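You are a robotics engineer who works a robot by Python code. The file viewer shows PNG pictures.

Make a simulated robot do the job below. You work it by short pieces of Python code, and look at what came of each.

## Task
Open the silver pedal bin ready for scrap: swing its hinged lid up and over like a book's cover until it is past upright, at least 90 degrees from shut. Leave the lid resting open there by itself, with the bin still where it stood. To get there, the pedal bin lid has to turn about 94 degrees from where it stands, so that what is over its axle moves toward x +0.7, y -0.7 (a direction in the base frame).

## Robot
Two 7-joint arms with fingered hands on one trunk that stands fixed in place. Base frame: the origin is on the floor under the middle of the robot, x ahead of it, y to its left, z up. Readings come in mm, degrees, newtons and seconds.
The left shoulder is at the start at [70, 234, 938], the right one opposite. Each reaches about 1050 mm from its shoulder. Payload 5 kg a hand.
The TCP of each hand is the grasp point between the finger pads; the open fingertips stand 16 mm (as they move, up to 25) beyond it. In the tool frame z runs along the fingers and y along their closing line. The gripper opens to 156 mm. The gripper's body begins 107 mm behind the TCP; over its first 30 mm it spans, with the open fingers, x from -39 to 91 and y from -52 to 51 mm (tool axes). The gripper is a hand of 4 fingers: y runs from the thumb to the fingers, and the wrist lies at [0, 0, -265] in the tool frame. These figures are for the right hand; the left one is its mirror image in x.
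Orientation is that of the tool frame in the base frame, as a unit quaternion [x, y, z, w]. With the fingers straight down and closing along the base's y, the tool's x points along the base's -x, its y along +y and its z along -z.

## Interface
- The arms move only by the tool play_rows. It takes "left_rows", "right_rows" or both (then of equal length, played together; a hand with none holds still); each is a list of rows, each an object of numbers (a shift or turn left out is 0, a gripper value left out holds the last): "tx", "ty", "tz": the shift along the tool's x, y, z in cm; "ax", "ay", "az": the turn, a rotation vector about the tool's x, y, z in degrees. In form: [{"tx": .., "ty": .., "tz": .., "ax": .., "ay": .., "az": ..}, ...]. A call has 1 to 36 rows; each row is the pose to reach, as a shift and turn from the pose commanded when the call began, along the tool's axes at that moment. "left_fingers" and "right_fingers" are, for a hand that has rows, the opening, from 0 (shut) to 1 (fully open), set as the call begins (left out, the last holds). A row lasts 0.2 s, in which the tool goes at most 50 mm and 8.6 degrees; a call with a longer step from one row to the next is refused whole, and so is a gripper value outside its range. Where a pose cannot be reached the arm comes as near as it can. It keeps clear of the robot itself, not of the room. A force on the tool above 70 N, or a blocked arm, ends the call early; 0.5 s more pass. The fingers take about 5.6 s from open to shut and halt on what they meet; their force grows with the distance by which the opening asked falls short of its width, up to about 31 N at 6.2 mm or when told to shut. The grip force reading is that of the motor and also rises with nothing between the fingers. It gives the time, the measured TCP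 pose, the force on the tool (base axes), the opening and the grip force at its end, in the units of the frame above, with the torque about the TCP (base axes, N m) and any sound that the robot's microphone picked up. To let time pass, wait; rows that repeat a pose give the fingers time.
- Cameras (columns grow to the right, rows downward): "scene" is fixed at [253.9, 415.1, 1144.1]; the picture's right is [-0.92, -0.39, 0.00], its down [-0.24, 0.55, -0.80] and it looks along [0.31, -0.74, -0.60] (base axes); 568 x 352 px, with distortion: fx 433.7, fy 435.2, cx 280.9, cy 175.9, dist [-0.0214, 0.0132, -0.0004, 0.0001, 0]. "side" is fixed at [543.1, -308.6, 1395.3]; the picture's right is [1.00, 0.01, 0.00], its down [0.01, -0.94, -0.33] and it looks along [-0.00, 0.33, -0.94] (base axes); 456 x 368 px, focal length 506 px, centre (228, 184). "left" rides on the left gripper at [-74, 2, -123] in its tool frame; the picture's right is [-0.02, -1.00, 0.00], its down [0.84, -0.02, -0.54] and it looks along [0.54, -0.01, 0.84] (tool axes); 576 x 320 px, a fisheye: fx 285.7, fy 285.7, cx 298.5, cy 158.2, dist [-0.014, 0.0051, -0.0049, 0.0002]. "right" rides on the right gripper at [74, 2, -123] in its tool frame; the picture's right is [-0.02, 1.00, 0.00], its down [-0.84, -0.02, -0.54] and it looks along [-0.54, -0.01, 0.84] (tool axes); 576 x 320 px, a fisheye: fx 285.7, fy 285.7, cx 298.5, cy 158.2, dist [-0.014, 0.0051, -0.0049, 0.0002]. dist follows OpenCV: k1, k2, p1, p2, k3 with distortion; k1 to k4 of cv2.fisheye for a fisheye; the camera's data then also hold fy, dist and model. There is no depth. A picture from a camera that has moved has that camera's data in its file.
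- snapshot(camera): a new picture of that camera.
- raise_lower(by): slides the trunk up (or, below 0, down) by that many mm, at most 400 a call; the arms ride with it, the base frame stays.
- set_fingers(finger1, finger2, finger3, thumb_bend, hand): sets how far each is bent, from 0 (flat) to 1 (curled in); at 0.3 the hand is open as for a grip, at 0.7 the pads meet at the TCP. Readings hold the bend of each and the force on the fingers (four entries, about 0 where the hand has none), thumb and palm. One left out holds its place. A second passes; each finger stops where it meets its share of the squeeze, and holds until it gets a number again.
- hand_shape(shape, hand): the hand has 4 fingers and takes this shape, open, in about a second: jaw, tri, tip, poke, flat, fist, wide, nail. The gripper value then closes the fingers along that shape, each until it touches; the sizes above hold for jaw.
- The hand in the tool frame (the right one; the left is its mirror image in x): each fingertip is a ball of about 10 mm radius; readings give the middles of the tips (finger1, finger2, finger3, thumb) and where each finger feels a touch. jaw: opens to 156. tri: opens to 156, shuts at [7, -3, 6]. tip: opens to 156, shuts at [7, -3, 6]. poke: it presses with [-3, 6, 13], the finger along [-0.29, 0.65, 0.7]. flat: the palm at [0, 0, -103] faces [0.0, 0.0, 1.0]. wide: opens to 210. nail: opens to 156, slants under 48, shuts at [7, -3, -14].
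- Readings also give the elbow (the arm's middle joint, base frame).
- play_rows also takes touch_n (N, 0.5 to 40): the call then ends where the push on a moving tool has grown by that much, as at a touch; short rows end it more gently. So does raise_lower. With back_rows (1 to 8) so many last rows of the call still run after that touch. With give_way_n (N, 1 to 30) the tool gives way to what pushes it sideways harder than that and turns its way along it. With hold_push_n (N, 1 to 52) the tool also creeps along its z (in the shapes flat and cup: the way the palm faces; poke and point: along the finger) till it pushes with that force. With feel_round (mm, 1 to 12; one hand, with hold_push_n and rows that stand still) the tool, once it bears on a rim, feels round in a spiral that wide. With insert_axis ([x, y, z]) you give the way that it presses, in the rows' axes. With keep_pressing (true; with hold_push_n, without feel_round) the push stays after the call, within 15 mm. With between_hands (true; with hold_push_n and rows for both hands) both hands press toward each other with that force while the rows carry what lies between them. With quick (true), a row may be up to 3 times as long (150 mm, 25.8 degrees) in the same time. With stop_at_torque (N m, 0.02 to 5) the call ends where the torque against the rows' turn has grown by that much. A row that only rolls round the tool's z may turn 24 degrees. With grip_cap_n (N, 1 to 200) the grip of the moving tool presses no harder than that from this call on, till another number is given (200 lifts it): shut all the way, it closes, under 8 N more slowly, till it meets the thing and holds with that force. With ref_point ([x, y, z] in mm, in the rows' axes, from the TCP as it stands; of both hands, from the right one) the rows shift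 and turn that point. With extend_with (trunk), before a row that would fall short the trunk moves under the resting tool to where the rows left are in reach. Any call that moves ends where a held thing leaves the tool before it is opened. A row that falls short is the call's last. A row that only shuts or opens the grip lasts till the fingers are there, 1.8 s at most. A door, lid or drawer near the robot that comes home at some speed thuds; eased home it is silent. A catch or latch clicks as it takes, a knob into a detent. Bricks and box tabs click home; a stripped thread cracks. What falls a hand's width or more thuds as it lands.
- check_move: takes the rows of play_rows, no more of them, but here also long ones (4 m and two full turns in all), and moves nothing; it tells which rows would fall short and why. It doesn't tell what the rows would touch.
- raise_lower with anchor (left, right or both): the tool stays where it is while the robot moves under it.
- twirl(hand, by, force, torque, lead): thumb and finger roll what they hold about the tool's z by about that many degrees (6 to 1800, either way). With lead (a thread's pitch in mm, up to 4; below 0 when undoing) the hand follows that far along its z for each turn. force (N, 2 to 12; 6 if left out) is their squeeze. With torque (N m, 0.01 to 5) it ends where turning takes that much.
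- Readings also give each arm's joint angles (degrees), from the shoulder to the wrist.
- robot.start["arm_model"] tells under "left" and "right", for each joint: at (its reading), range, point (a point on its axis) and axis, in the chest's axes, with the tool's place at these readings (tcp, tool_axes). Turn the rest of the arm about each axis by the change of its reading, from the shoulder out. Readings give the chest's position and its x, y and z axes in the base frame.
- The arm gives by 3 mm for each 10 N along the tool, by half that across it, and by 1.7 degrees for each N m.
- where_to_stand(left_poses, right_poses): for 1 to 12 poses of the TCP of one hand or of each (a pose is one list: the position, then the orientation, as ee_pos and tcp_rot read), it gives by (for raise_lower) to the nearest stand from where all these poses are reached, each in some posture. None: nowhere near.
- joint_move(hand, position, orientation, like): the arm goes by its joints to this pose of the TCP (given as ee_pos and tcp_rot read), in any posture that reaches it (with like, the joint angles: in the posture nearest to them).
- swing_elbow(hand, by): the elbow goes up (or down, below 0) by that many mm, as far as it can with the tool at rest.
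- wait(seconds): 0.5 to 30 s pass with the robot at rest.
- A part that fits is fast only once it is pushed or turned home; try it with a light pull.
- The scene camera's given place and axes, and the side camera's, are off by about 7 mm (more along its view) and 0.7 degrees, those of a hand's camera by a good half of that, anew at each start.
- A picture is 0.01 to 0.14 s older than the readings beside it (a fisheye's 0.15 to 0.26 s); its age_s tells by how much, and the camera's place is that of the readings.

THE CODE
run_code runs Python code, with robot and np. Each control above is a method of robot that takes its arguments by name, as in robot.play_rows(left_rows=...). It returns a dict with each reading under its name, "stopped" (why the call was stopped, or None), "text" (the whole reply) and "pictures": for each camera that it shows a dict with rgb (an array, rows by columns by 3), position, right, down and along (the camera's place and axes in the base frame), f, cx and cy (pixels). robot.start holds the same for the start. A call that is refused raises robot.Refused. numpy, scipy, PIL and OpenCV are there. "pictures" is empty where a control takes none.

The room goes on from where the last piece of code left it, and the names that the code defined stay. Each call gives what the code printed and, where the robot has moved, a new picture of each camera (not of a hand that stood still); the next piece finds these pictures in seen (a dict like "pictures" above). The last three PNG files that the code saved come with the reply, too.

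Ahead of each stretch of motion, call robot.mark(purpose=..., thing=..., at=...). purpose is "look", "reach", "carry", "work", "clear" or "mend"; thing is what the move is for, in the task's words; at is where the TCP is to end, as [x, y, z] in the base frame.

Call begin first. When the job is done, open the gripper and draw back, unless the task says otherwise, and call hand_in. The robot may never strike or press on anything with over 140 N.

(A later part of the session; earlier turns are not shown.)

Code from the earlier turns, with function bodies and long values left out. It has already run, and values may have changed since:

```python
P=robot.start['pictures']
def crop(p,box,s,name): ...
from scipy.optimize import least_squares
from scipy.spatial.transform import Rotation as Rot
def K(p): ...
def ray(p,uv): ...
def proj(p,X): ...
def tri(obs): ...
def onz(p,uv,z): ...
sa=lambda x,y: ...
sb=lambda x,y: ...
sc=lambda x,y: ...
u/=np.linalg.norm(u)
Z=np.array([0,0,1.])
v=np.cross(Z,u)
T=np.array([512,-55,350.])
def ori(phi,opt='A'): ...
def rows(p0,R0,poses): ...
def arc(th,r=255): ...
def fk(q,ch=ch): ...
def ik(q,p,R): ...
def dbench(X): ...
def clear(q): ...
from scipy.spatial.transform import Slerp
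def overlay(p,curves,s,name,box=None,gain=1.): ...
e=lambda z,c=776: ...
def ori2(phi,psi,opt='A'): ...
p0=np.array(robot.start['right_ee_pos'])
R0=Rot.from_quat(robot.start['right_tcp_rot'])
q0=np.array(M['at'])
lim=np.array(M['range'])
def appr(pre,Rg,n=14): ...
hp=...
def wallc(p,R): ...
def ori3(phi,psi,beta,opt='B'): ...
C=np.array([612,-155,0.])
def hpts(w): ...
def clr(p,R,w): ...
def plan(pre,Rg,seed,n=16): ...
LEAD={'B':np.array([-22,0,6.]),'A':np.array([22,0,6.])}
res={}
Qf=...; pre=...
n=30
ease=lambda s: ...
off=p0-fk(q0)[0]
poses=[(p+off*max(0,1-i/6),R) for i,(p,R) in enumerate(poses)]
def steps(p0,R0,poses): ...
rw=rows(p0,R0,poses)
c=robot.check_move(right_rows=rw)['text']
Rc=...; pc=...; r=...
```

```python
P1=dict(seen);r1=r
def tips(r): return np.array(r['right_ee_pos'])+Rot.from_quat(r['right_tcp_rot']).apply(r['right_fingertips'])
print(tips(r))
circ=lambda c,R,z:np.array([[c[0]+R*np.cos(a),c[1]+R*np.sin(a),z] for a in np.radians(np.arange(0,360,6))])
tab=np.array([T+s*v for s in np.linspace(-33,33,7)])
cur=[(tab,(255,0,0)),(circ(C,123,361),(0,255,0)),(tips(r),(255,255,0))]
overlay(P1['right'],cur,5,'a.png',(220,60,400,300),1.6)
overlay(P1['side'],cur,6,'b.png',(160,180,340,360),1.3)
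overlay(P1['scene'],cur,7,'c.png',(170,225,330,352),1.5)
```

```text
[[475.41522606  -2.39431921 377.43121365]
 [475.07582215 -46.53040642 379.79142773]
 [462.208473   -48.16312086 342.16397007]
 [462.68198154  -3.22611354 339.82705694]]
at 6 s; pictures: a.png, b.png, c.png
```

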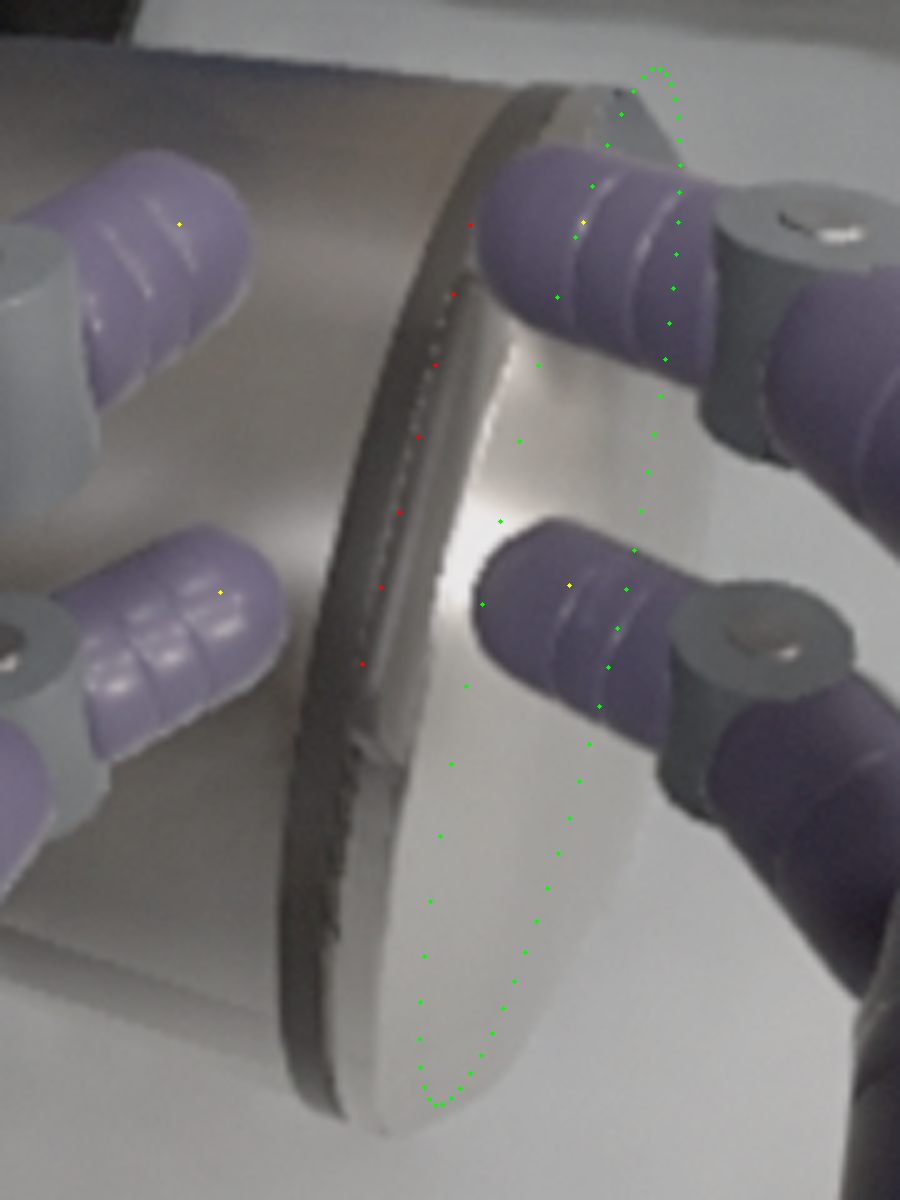

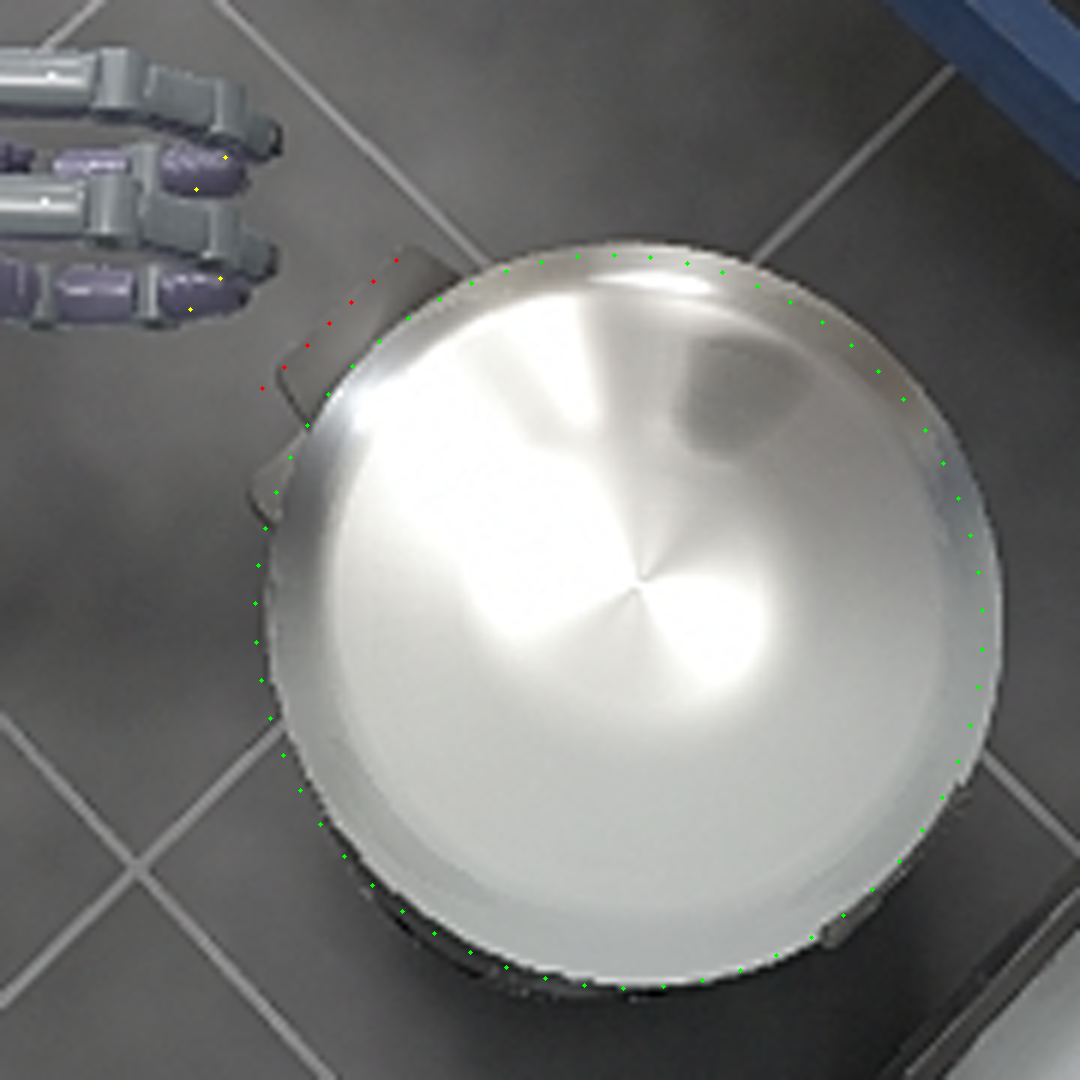

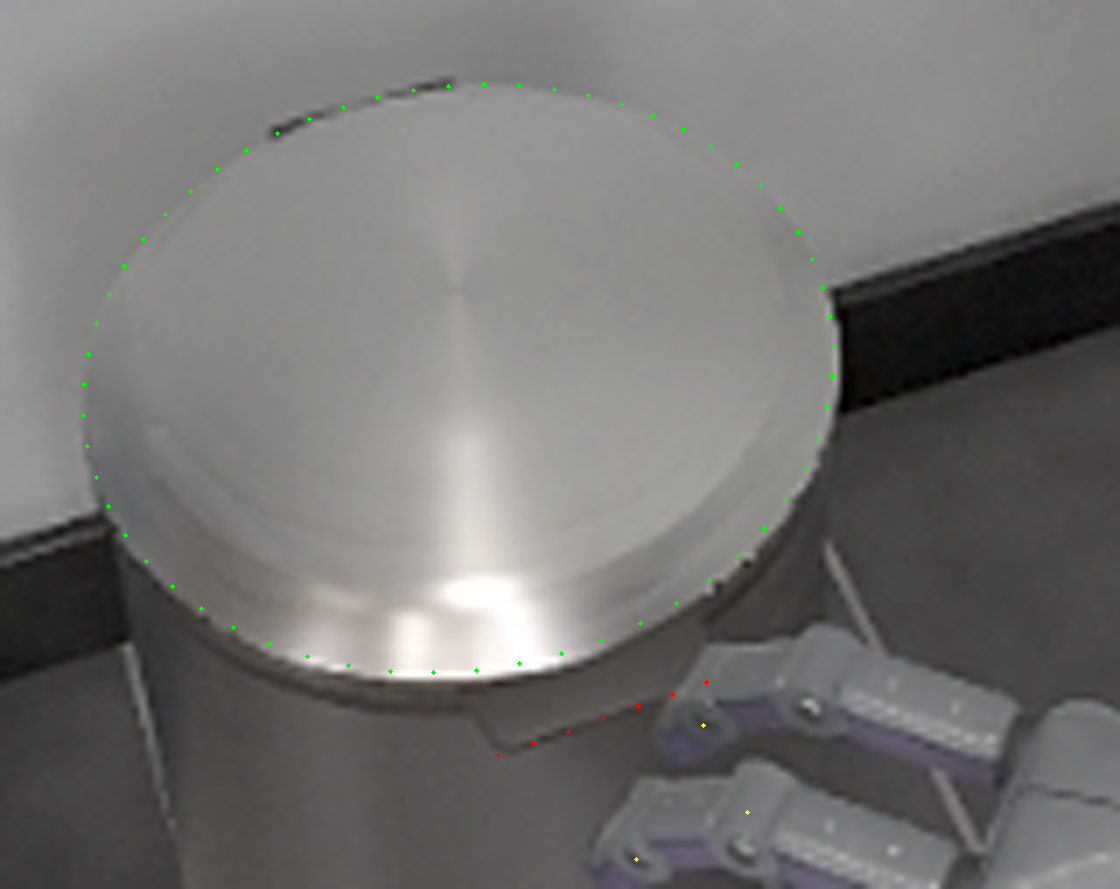

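```python
cp=lambda o,s,x,y:np.array([o[0]+(x+.5)/s-.5,o[1]+(y+.5)/s-.5])
tr=tips(r1);tr0=tips(robot.start)
tl=np.array(robot.start['left_ee_pos'])+Rot.from_quat(robot.start['left_tcp_rot']).apply(robot.start['left_fingertips'])
def adj(p,e):
    B=np.stack([p['right'],p['down'],p['along']],1);q=dict(p)
    q['position']=p['position']+B@e[:3];B2=B@Rot.from_rotvec(e[3:],degrees=True).as_matrix()
    q['right'],q['down'],q['along']=B2.T;return q
sd=lambda x,y:cp((160,180),6,x,y);sn=lambda x,y:cp((170,225),7,x,y);rc=lambda x,y:cp((220,60),5,x,y)
def model(x):
    cx,cy,R,zr,zt,za,az,lt,wt,lh,wh,zh,zs=x
    uu=np.array([np.cos(np.radians(az)),np.sin(np.radians(az)),0]);vv=np.cross(Z,uu);c=np.array([cx,cy,0])
    return dict(c=c,u=uu,v=vv,apex=c+za*Z,tA=c-lt*uu+wt*vv+zt*Z,tB=c-lt*uu-wt*vv+zt*Z,hA=c+lh*uu+wh*vv+zh*Z,hB=c+lh*uu-wh*vv+zh*Z)
def dcurve(p,X,uv):
    a=proj(p,X);d=a[1:]-a[:-1];t=np.clip(((uv-a[:-1])*d).sum(1)/(d*d).sum(1),0,1);e=uv-a[:-1]-t[:,None]*d
    i=np.argmin((e*e).sum(1));return (d[i,0]*e[i,1]-d[i,1]*e[i,0])/np.linalg.norm(d[i])
ang=np.radians(np.arange(0,361,2))
def F(y):
    es,en,er=y[:6],y[6:12],y[12:18];x=y[18:];m=model(x)
    S=adj(P['side'],es);N=adj(P['scene'],en);Ra=adj(P['right'],er);Rb=adj(P1['right'],er)
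    o=[(S,tr[0],sd(256,138)),(S,tr[1],sd(250,260)),(S,tr[2],sd(220,294)),(S,tr[3],sd(220,171)),
       (N,tr[1],sn(684,733)),(N,tr[0],sn(617,868)),
       (N,tr0[1],cp((0,0),2,635,136)),(N,tr0[0],cp((0,0),2,680,143)),(N,tr0[3],cp((0,0),2,726,84)),
       (N,m['apex'],sa(452,300)[1]),(S,m['apex'],sb(519,465)[1]),(Ra,m['apex'],sc(598,592)[1]),
       (N,m['tA'],sa(497,706)[1]),(S,m['tA'],sb(292,120)[1]),(Ra,m['tA'],sc(872,388)[1]),
       (N,m['tB'],sa(672,637)[1]),(S,m['tB'],sb(152,257)[1]),(Ra,m['tB'],sc(785,258)[1]),
       (N,m['hA'],sa(293,175)[1]),(S,m['hA'],sb(845,665)[1]),(N,m['hB'],sa(448,128)[1]),(S,m['hB'],sb(708,822)[1])]
    r=[]
    for p,X,uv in o: r+=list((proj(p,X)[0]-np.array(uv))/.7)
    for p,X,uv in [(Rb,tr[0],rc(562,232)),(Rb,tr[1],rc(545,598)),(Rb,tr[2],rc(212,602)),(Rb,tr[3],rc(165,236))]+[(N,tl[i],cp((70,0),4,*a)) for i,a in enumerate([(190,892),(325,942),(642,594),(530,566)])]+[(S,tl[2],cp((0,0),3,620,329)),(S,tl[3],cp((0,0),3,726,329))]:
        r+=list((proj(p,X)[0]-uv)/1.3)
    cir=lambda z:np.stack([x[0]+x[2]*np.cos(ang),x[1]+x[2]*np.sin(ang),0*ang+z],1)
    for a in [(640,241),(1003,610),(640,985),(268,615),(760,262),(982,750),(287,720),(487,264)]: r.append(dcurve(S,cir(x[3]),sd(*a))/.8)
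    for a in [(86,410),(840,365),(440,681),(500,84),(600,647),(270,650)]: r.append(dcurve(N,cir(x[3]),sn(*a))/.8)
    for a in [(403,770),(417,680),(442,560),(468,460),(510,345),(386,900),(378,1000)]: r.append(dcurve(Rb,cir(x[3]),rc(*a))/1.)
    for a in [(352,790),(335,900),(328,1000),(345,1115),(570,92),(545,135)]: r.append(dcurve(Rb,cir(x[12]),rc(*a))/1.)
    for a in [(437,335),(405,470),(378,580),(356,700)]: r.append(dcurve(Rb,np.linspace(m['tA']+10*m['v'],m['tB']-10*m['v'],12),rc(*a))/1.)
    r+=list(es/[5,5,9,.5,.5,.5])+list(en/[5,5,9,.5,.5,.5])+list(er/[3,3,4,.3,.3,.3])
    return np.array(r)
sol=least_squares(F,np.r_[np.zeros(18),610,-157,123,356,350,388,-44.6,142,33,122,34,358,349])
y=sol.x;print(y[:18].round(2));print(dict(zip('cx,cy,R,zr,zt,za,az,lt,wt,lh,wh,zh,zs'.split(','),y[18:].round(1))));print(sol.fun.round(1))
E={'side':y[:6],'scene':y[6:12],'right':y[12:18]};m=model(y[18:]);print(m)
cal=lambda d,k:adj(d[k],E[k])
S=cal(P,'side');N=cal(P,'scene')
for X in (onz(S,sb(720,1005)[1],0),onz(S,sb(1078,620)[1],0),onz(N,sn(845,412),0),onz(N,sn(1119,322),0),onz(N,sn(0,680),0),onz(S,sb(965,735)[1],0)): print('skirting',X,((X-m['c'])@m['u']).round())
for z in (60,80,100):
    print(z,[((X-m['c'])@m['u']).round() for X in (onz(S,sd(945,1078),z),onz(S,sd(1079,922),z),onz(N,sn(835,288),z),onz(N,sn(1119,202),z))])
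cur=[(np.linspace(m['tA'],m['tB'],7),(255,0,0)),(circ(m['c'],y[20],y[21]),(0,255,0)),(tr,(255,255,0))]
overlay(cal(P1,'right'),cur,5,'a.png',(220,60,400,300),1.6)
overlay(cal(P1,'side'),[(np.array([m['hA'],m['hB']]),(255,0,0))],10,'b.png',(270,280,370,368),2)
```

```text
[ -4.13  -7.31 -10.17  -0.72  -0.28   0.19   1.1    1.43  -1.2    0.16
   0.1   -0.36   1.95  -0.81  -1.87   0.11   0.03  -0.19]
{'cx': np.float64(608.7), 'cy': np.float64(-160.1), 'R': np.float64(126.1), 'zr': np.float64(356.7), 'zt': np.float64(352.1), 'za': np.float64(390.7), 'az': np.float64(-44.8), 'lt': np.float64(144.9), 'wt': np.float64(33.8), 'lh': np.float64(122.6), 'wh': np.float64(34.7), 'zh': np.float64(356.3), 'zs': np.float64(349.0)}
[-0.4  0.3 -0.  -0.3 -0.  -1.3  1.2 -0.2  0.5 -1.1  0.4 -1.5  0.4 -0.8
 -0.7  0.1  0.2 -0.2  0.2  0.5  0.5  0.   0.7  0.3 -1.7 -0.3 -1.1  1.2
 -0.6 -0.   0.4  1.2 -0.1 -0.2 -0.2 -0.3 -0.3 -0.3  0.8  0.4  0.6  0.6
  0.1 -1.  -0.   0.6  0.6 -0.6 -1.2 -0.4 -0.3  0.2 -0.6  0.2  0.4 -0.9
  0.5  1.2 -0.   1.2 -0.1 -1.1 -0.4 -0.8  0.4  0.1  0.1 -0.1  1.2  0.4
 -0.3  1.3 -1.2 -0.7 -0.  -0.2 -0.8 -0.3  0.2  0.8  1.1  0.8 -1.1 -0.5
 -1.  -0.   0.4  0.5 -0.   0.  -1.   0.9  0.5  0.4 -1.2 -0.8 -1.5 -1.1
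 -1.4 -0.6  0.4  0.2  0.3 -0.1  0.3  0.2 -0.7  0.7 -0.3 -0.5  0.4  0.1
 -0.6]
{'c': array([ 608.71360547, -160.0733673 ,    0.        ]), 'u': array([ 0.70999974, -0.70420194,  0.        ]), 'v': array([ 0.70420194,  0.70999974, -0.        ]), 'apex': array([ 608.71360547, -160.0733673 ,  390.69877814]), 'tA': array([529.67169357, -34.00585085, 352.0726296 ]), 'tB': array([482.00224142, -82.06777288, 352.0726296 ]), 'hA': array([ 720.1577324 , -221.7592566 ,  356.25210387]), 'hB': array([ 671.31118076, -271.00796936,  356.25210387])}
skirting [ 718.5 -337.6    0. ] 203.0
skirting [ 886.6 -172.2    0. ] 206.0
skirting [ 588.1 -461.3    0. ] 197.0
skirting [ 486.2 -565.8    0. ] 199.0
skirting [ 869.4 -178.3    0. ] 198.0
skirting [ 832.3 -222.9    0. ] 203.0
60 [np.float64(215.0), np.float64(213.0), np.float64(221.0), np.float64(221.0)]
80 [np.float64(213.0), np.float64(211.0), np.float64(205.0), np.float64(204.0)]
100 [np.float64(210.0), np.float64(208.0), np.float64(189.0), np.float64(188.0)]
at 6 s; pictures: a.png, b.png
```

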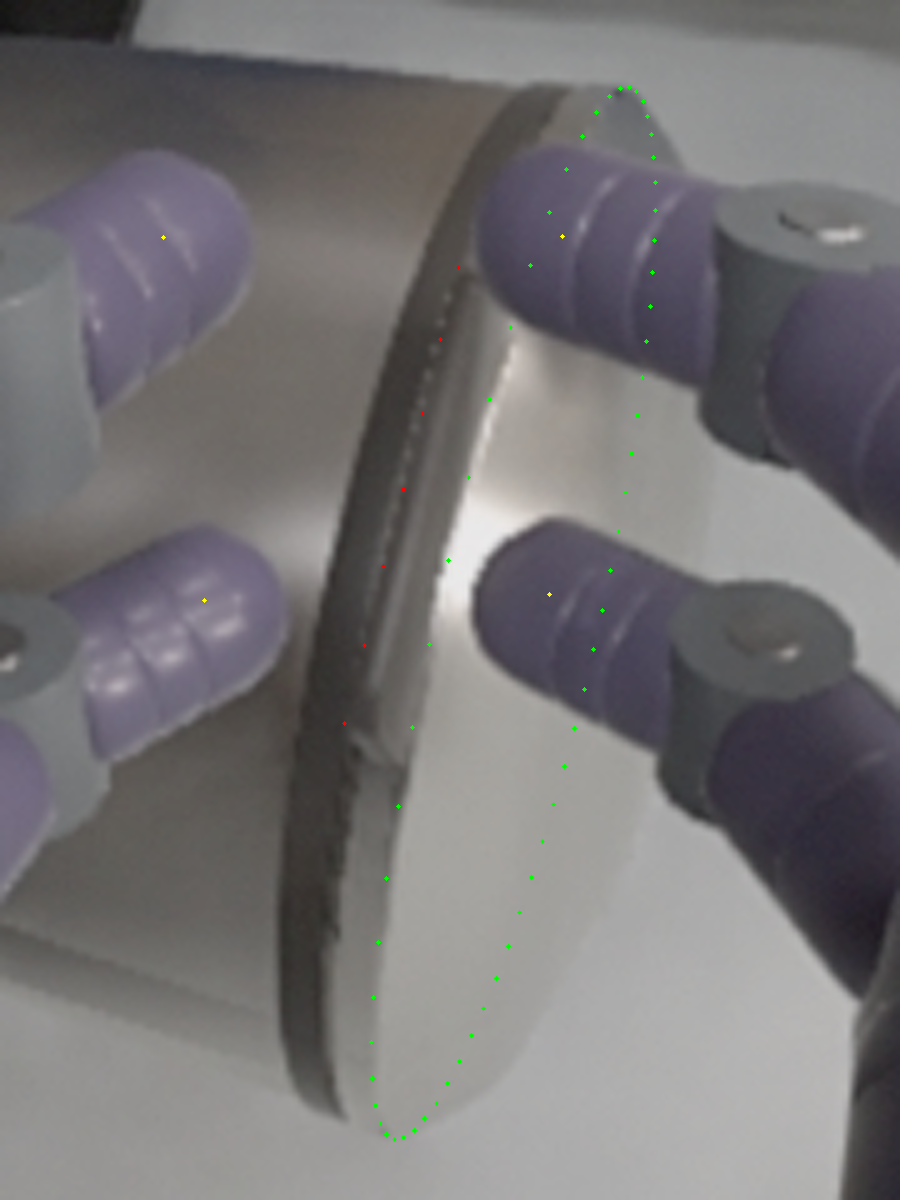

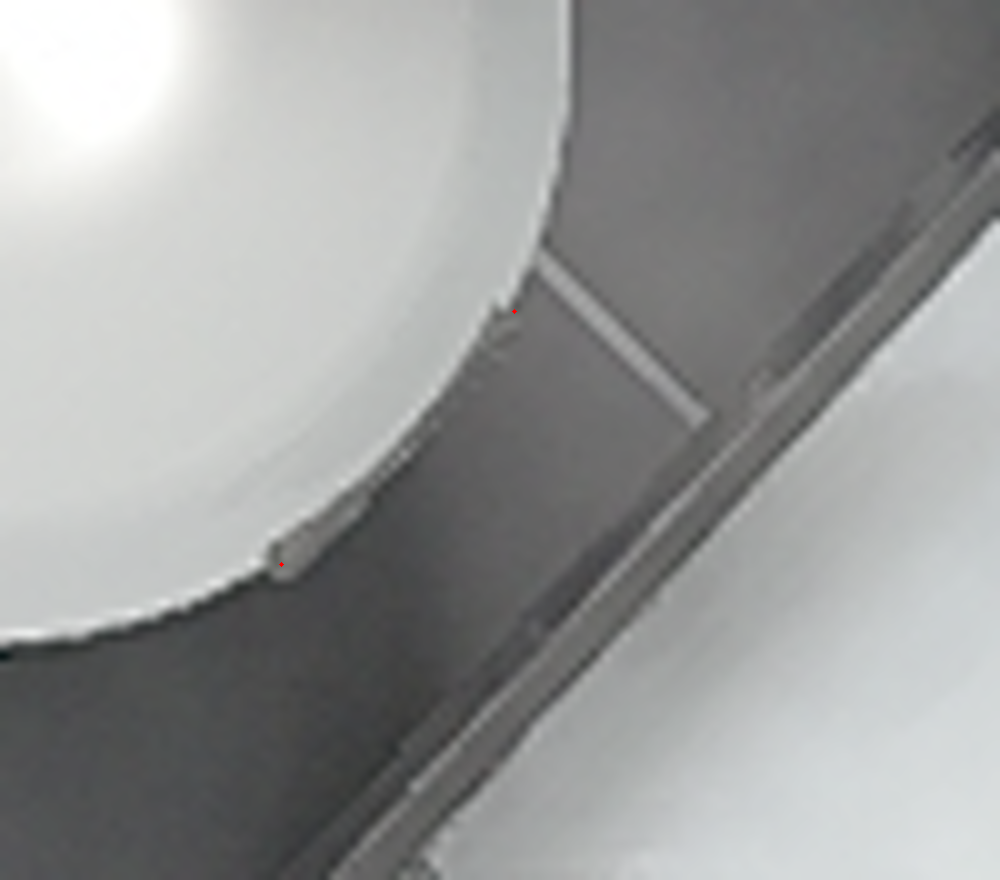

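```python
u=m['u'];v=m['v'];C=m['c'];H=C+122.6*u+354*Z;L=LEAD['B']
def lidpt(th,r,h,w=0):
    a=np.radians(th);return H+r*(-np.cos(a)*u+np.sin(a)*Z)+h*(np.sin(a)*u+np.cos(a)*Z)+w*v
from scipy.interpolate import PchipInterpolator as PI
fr=PI([0,4,15,50,80,95,110],[256.8,256.5,253,249.5,247,245.5,245])
def hand(th,dr=0,dh=0):
    s=min(th/95,1);phi=12+46*s;beta=15*(1-s);R=ori3(phi,42-12*s,beta)
    rho=np.radians(phi-th);hl=-12-3*min(th/40,1)
    return lidpt(th,float(fr(th))+dr,hl+20*np.cos(np.radians(beta))*np.cos(rho)+dh,8)-R.apply(L),R
pg,Rg=hand(0,0,-4)
sl=Slerp([0,1],Rot.concatenate([Rc,Rg]))
poses=[(pc+(pg-pc)*np.array([s,s,min(1,1.6*s)]),sl(s)) for s in np.linspace(0,1,11)[1:]]
c=robot.check_move(right_rows=rows(pc,Rc,poses+[hand(t) for t in range(0,104,5)]))['text'];print(c)
if c.startswith('every'):
    robot.mark(purpose='reach',thing='pedal bin lid',at=[float(x) for x in pg])
    r=robot.play_rows(right_rows=rows(pc,Rc,poses),touch_n=3)
    def show(r): print(r['stopped'],'\n'.join(l for l in r['text'].split('\n') if not l.startswith(('left','chest a','trunk'))))
    show(r);pc,Rc=poses[-1]
    print([((t-H)@-u,(t-H)@v,t[2]) for t in tips(r)])
```

```text
every row is in reach
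right fingertips at the last pose, as now bent (base frame): [[762.0, -245.0, 625.0], [743.0, -281.0, 607.0], [719.0, -257.0, 586.0], [737.0, -221.0, 604.0]]
None time_s: 8.8
right_ee_pos: [513.4, -33.6, 358.8]
right_tcp_rot: [0.567, 0.582, 0.397, 0.427]
right_ft_force: [-0.1, 0.0, 0.3]
right_wrist_torque: [0.04, 0.0, 0.0]
right_width: 21.9
right_finger_force: 0.1
right_shape: jaw
right_bend: [0.65, 0.65, 0.65, 0.64]
right_finger forces: [0.1, 0.0, 0.0, 0.1, 0.1, 0.0]
right_fingertips: [[21.7, 20.0, 5.7], [-22.5, 20.2, 5.7], [-22.4, -19.6, 5.6], [22.6, -19.7, 5.7]]
right_joint angles: [0.2, 28.2, -68.0, 87.5, -71.6, -60.6, 109.8]
right_elbow: [85.1, -373.2, 616.0]
right joints allow a turn about the tool's z of: [60.0, -310.0]
chest position: [0.7, 0.2, 938.3]
[(np.float64(286.5965426716185), np.float64(47.00739844780518), np.float64(374.88231307072635)), (np.float64(255.7010269566683), np.float64(15.478921073365866), np.float64(377.1411231903983)), (np.float64(263.7319635110913), np.float64(5.305875377697517), np.float64(339.5103751333549)), (np.float64(295.0973266625064), np.float64(37.49663026374471), np.float64(337.27670231795))]
at 9 s; pictures: scene, right, side
```

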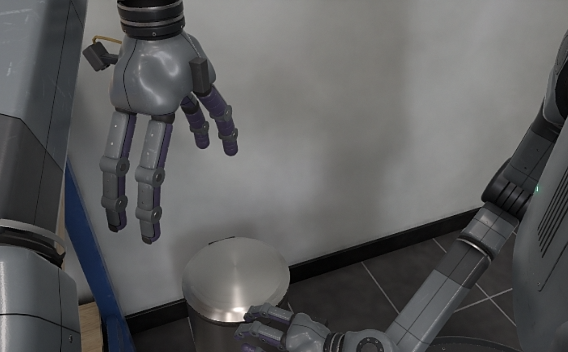

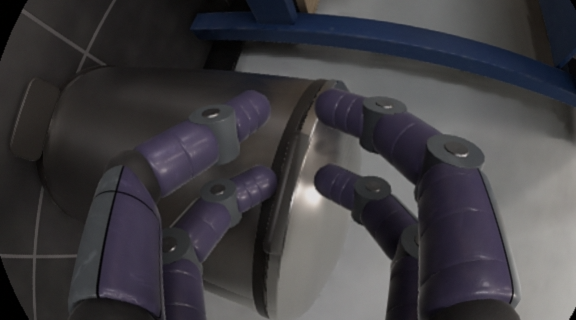

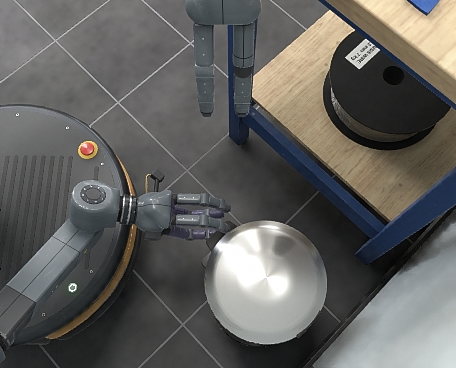

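```python
P2=dict(seen)
def lidcur(th):
    return [(np.array([lidpt(th,267.5,-1,w) for w in np.linspace(-33.8,33.8,7)]),(255,0,0)),(np.array([lidpt(th,122.6+126.1*np.cos(a),2.7,126.1*np.sin(a)) for a in np.radians(np.arange(0,360,6))]),(0,255,0))]
cur=lidcur(0)+[(tips(r),(255,255,0))]
overlay(cal(P2,'right'),cur,6,'a.png',(220,110,370,280),1.7)
overlay(cal(P2,'side'),cur,10,'b.png',(180,190,270,280),1.4)
print(pc,r['right_ee_pos'])
```

```text
[513.66391618 -37.75178258 357.76143608] [513.4, -33.6, 358.8]
at 9 s; pictures: a.png, b.png
```

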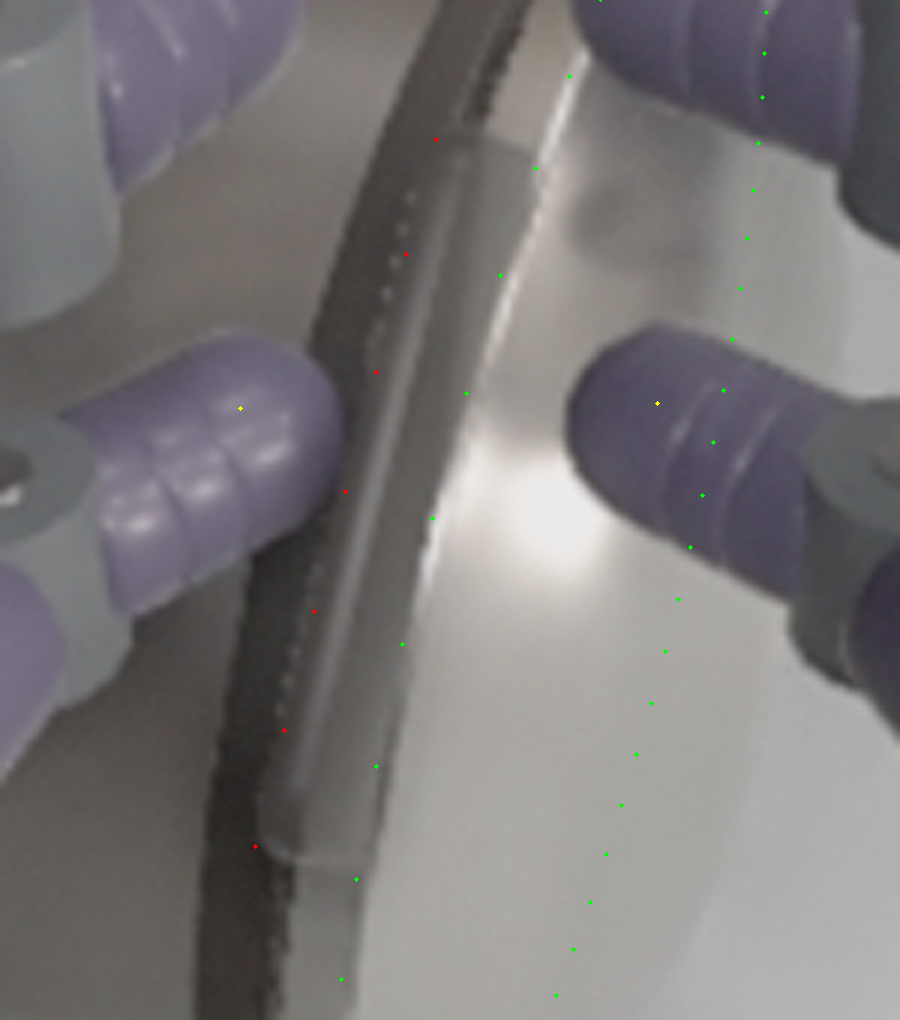

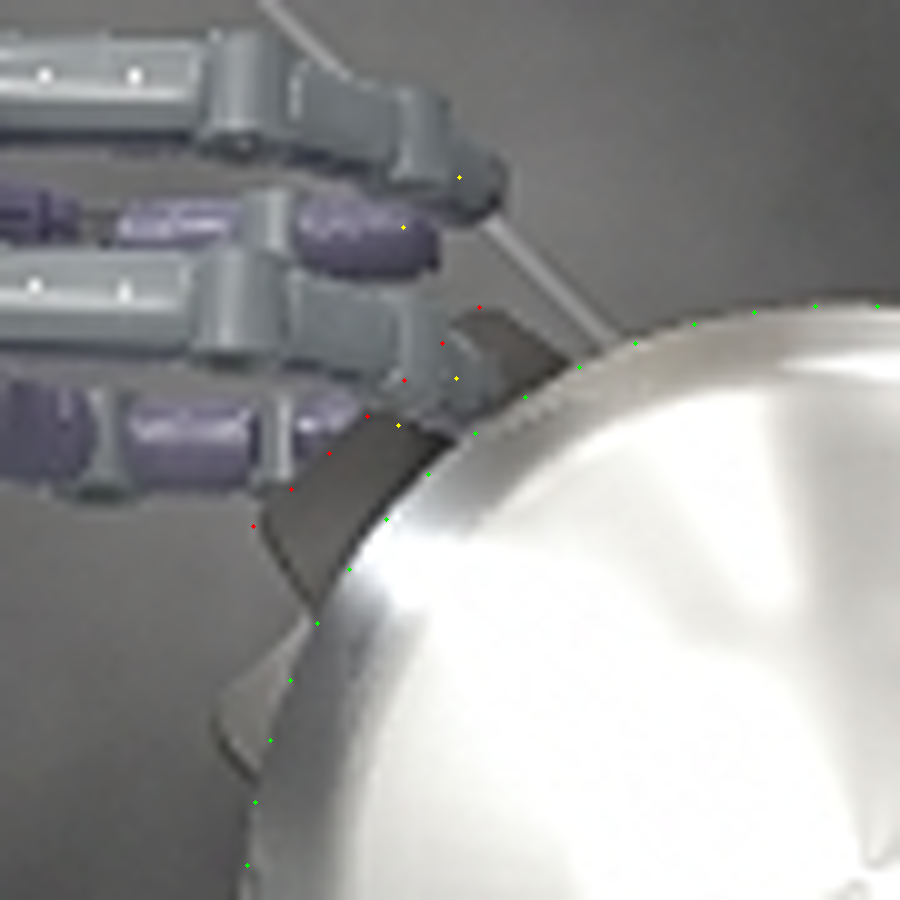

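```python
def cur_pose(r): return np.array(r['right_ee_pos']),Rot.from_quat(r['right_tcp_rot'])
pm,Rm=cur_pose(r)
ths=[0,1,2.5,4.5,7,10,13.5,17,21,25,29,33,37,41,45,49,53,57,61,64.5,68,71,73,74]
poses=[hand(t) for t in ths]
robot.mark(purpose='work',thing='pedal bin lid',at=[float(x) for x in poses[-1][0]])
r=robot.play_rows(right_rows=rows(pm,Rc,poses));show(r);pc,Rc=poses[-1];print(pc)
```

```text
None time_s: 14.1
right_ee_pos: [658.1, -176.1, 602.4]
right_tcp_rot: [0.78, 0.462, 0.365, 0.212]
right_ft_force: [-0.1, -0.8, -0.1]
right_wrist_torque: [-0.03, 0.02, 0.0]
right_width: 21.9
right_finger_force: 0.0
right_shape: jaw
right_bend: [0.65, 0.65, 0.65, 0.64]
right_finger forces: [0.1, 0.0, 0.3, 0.0, 0.0, 0.0]
right_fingertips: [[21.7, 20.0, 5.7], [-22.5, 20.2, 5.7], [-22.2, -18.4, 5.8], [22.6, -19.7, 5.7]]
right_joint angles: [8.3, 40.0, -36.7, 125.5, -0.5, -70.1, 81.2]
right_elbow: [135.9, -443.8, 662.0]
right joints allow a turn about the tool's z of: [120.0, -310.0]
chest position: [0.7, 0.1, 938.8]
[ 657.16028616 -175.36357833  604.69015046]
at 14 s; pictures: scene, right, side
```

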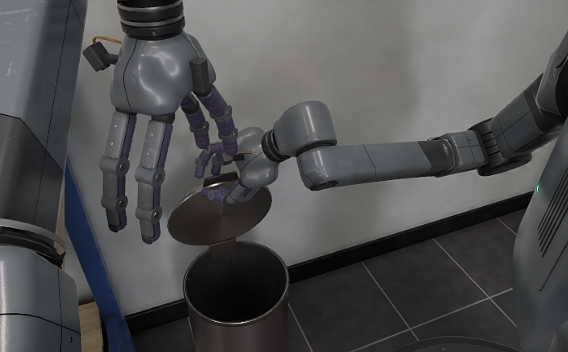

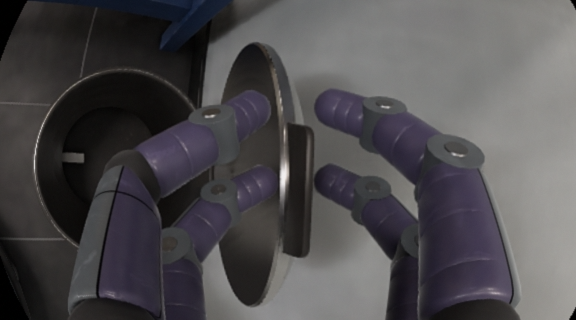

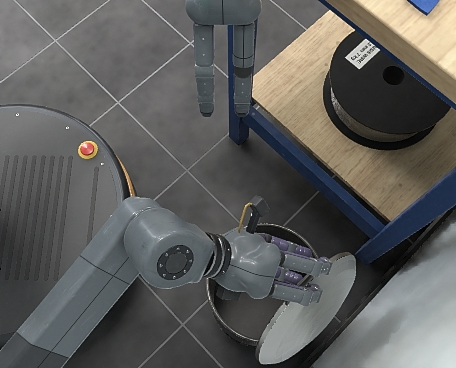

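```python
P3=dict(seen)
cur=lidcur(74)+[(tips(r),(255,255,0)),(circ(C,126,348),(0,255,255))]
overlay(cal(P3,'right'),cur,3,'a.png',(20,20,420,320),1.6)
overlay(cal(P3,'side'),cur,6,'b.png',(190,200,380,368),1.4)
overlay(cal(P3,'scene'),cur,5,'c.png',(150,130,320,340),1.5)
```

```text
at 14 s; pictures: a.png, b.png, c.png
```

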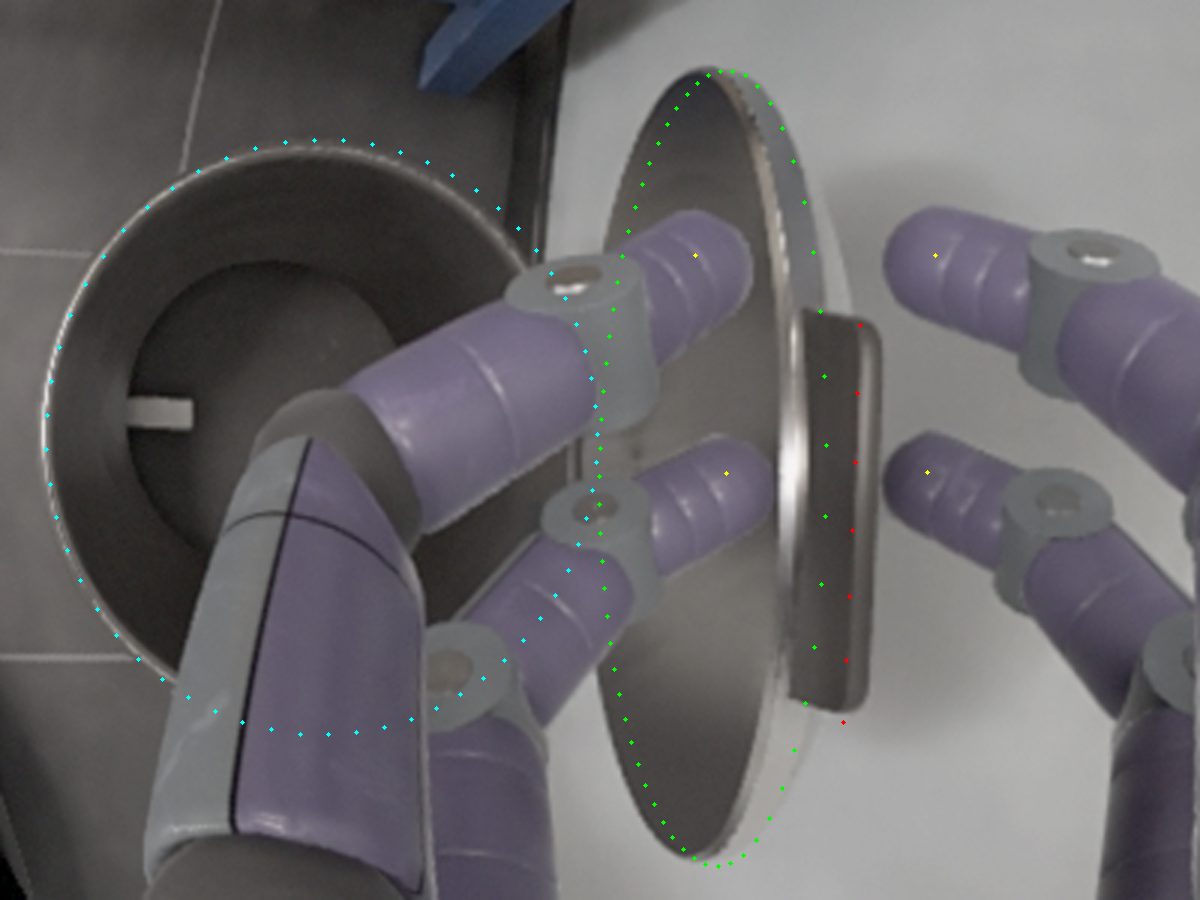

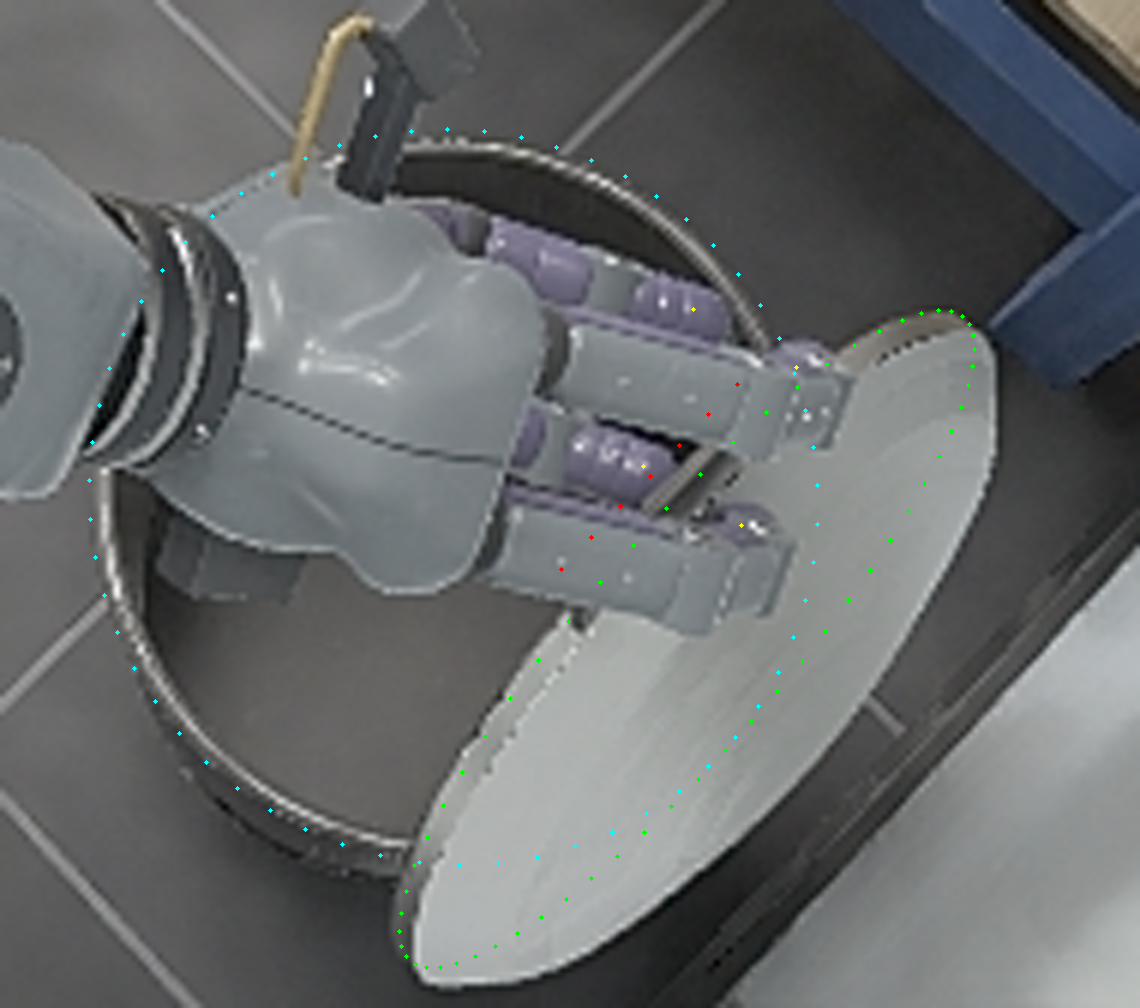

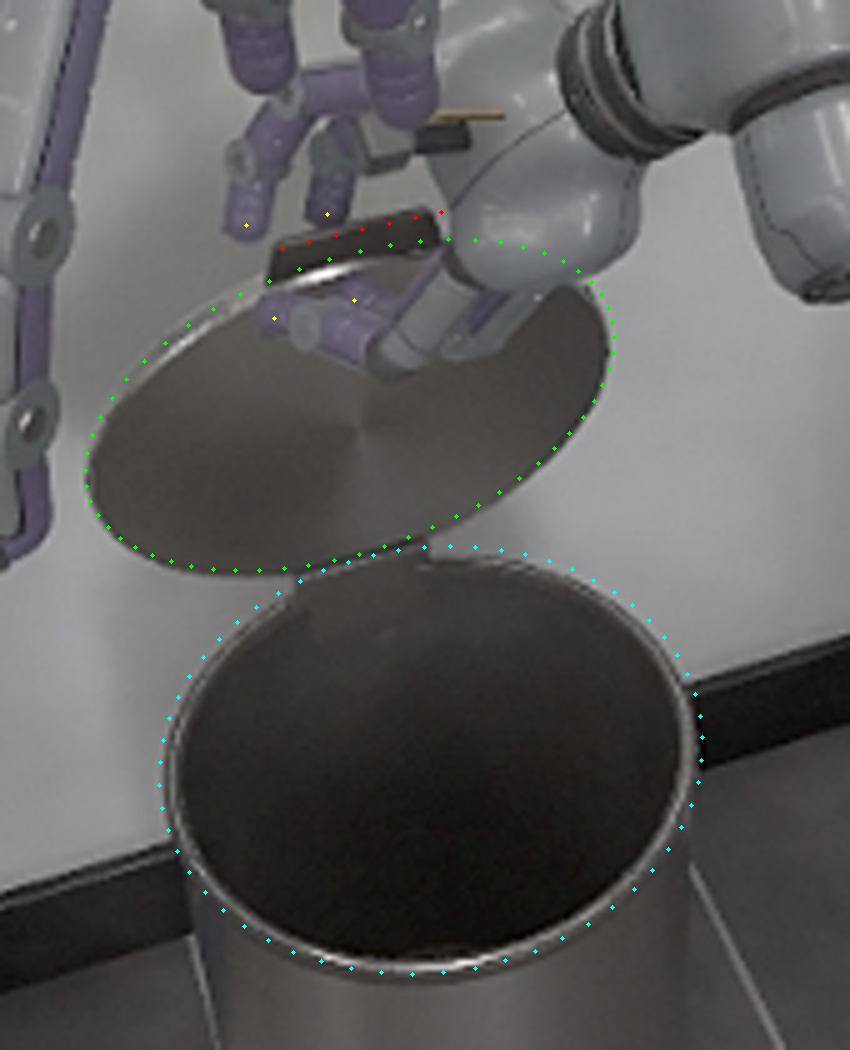

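```python
pm,Rm=cur_pose(r)
poses=[hand(t,dr=min(2,(t-74)*.5)) for t in np.arange(75,97.1,1.0)]
robot.mark(purpose='work',thing='pedal bin lid',at=[float(x) for x in poses[-1][0]])
r=robot.play_rows(right_rows=rows(pm,Rc,poses),touch_n=2);show(r);print(poses[-1][0])
print([(np.round((t-H)@u),np.round((t-H)@v),np.round(t[2]-H[2])) for t in tips(r)])
```

```text
stopped in row 23 (right hand): the force on the tool changed by as much as was asked; the commanded pose now lies on the row's line, as far along as the tool got time_s: 19.2
right_ee_pos: [721.4, -240.3, 616.7]
right_tcp_rot: [0.83, 0.422, 0.333, 0.149]
right_ft_force: [-1.8, 1.0, -0.5]
right_wrist_torque: [0.0, 0.03, 0.01]
right_width: 21.8
right_finger_force: 0.0
right_shape: jaw
right_bend: [0.65, 0.65, 0.64, 0.64]
right_finger forces: [0.0, 0.0, 0.6, 0.0, 0.0, 0.0]
right_fingertips: [[21.7, 20.0, 5.7], [-22.5, 20.2, 5.7], [-22.0, -19.9, 7.1], [22.6, -19.7, 5.7]]
right_touch: [-, -, [-25.4, -13.3, 10.8], -]
right_joint angles: [17.3, 39.4, -28.8, 116.4, 19.5, -72.8, 76.2]
right_elbow: [181.0, -445.9, 679.0]
right joints allow a turn about the tool's z of: [130.0, -280.0]
chest position: [0.7, 0.2, 938.3]
stopped in row 23 (right hand): the force on the tool changed by as much as was asked; the commanded pose now lies on the row's line, as far along as the tool got
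[ 728.39323097 -244.89884249  613.22545711]
[(np.float64(28.0), np.float64(44.0), np.float64(278.0)), (np.float64(40.0), np.float64(6.0), np.float64(260.0)), (np.float64(6.0), np.float64(7.0), np.float64(238.0)), (np.float64(-6.0), np.float64(45.0), np.float64(258.0))]
at 19 s; pictures: scene, right, side
```

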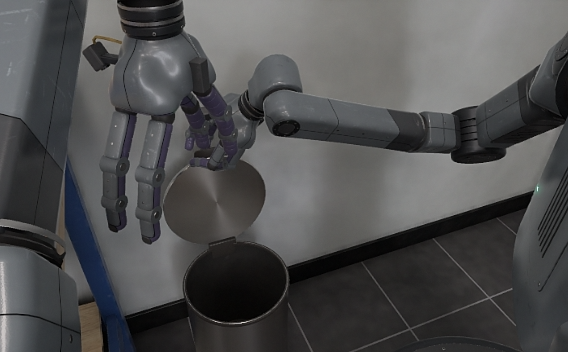

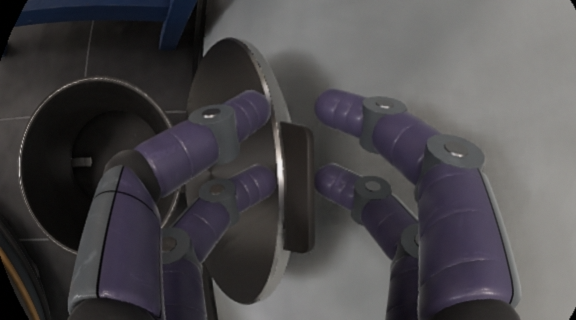

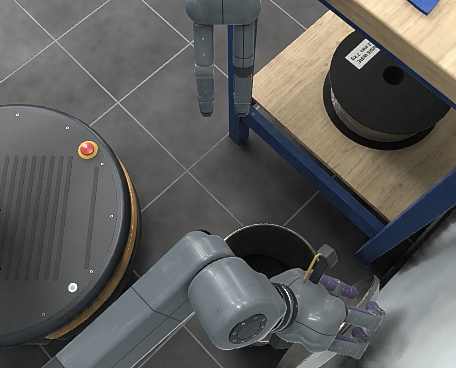

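```python
P4=dict(seen)
def c3(th,col): return [(c,col) for c,_ in lidcur(th)]
cur=c3(90,(255,0,0))+c3(95,(0,255,0))+[(tips(r),(255,255,0)),(circ(C,126,348),(0,255,255))]
overlay(cal(P4,'right'),cur,3,'a.png',(10,20,410,320),1.6)
overlay(cal(P4,'side'),cur,6,'b.png',(200,200,400,368),1.4)
overlay(cal(P4,'scene'),cur,5,'c.png',(150,130,320,340),1.5)
```

```text
at 19 s; pictures: a.png, b.png, c.png
```

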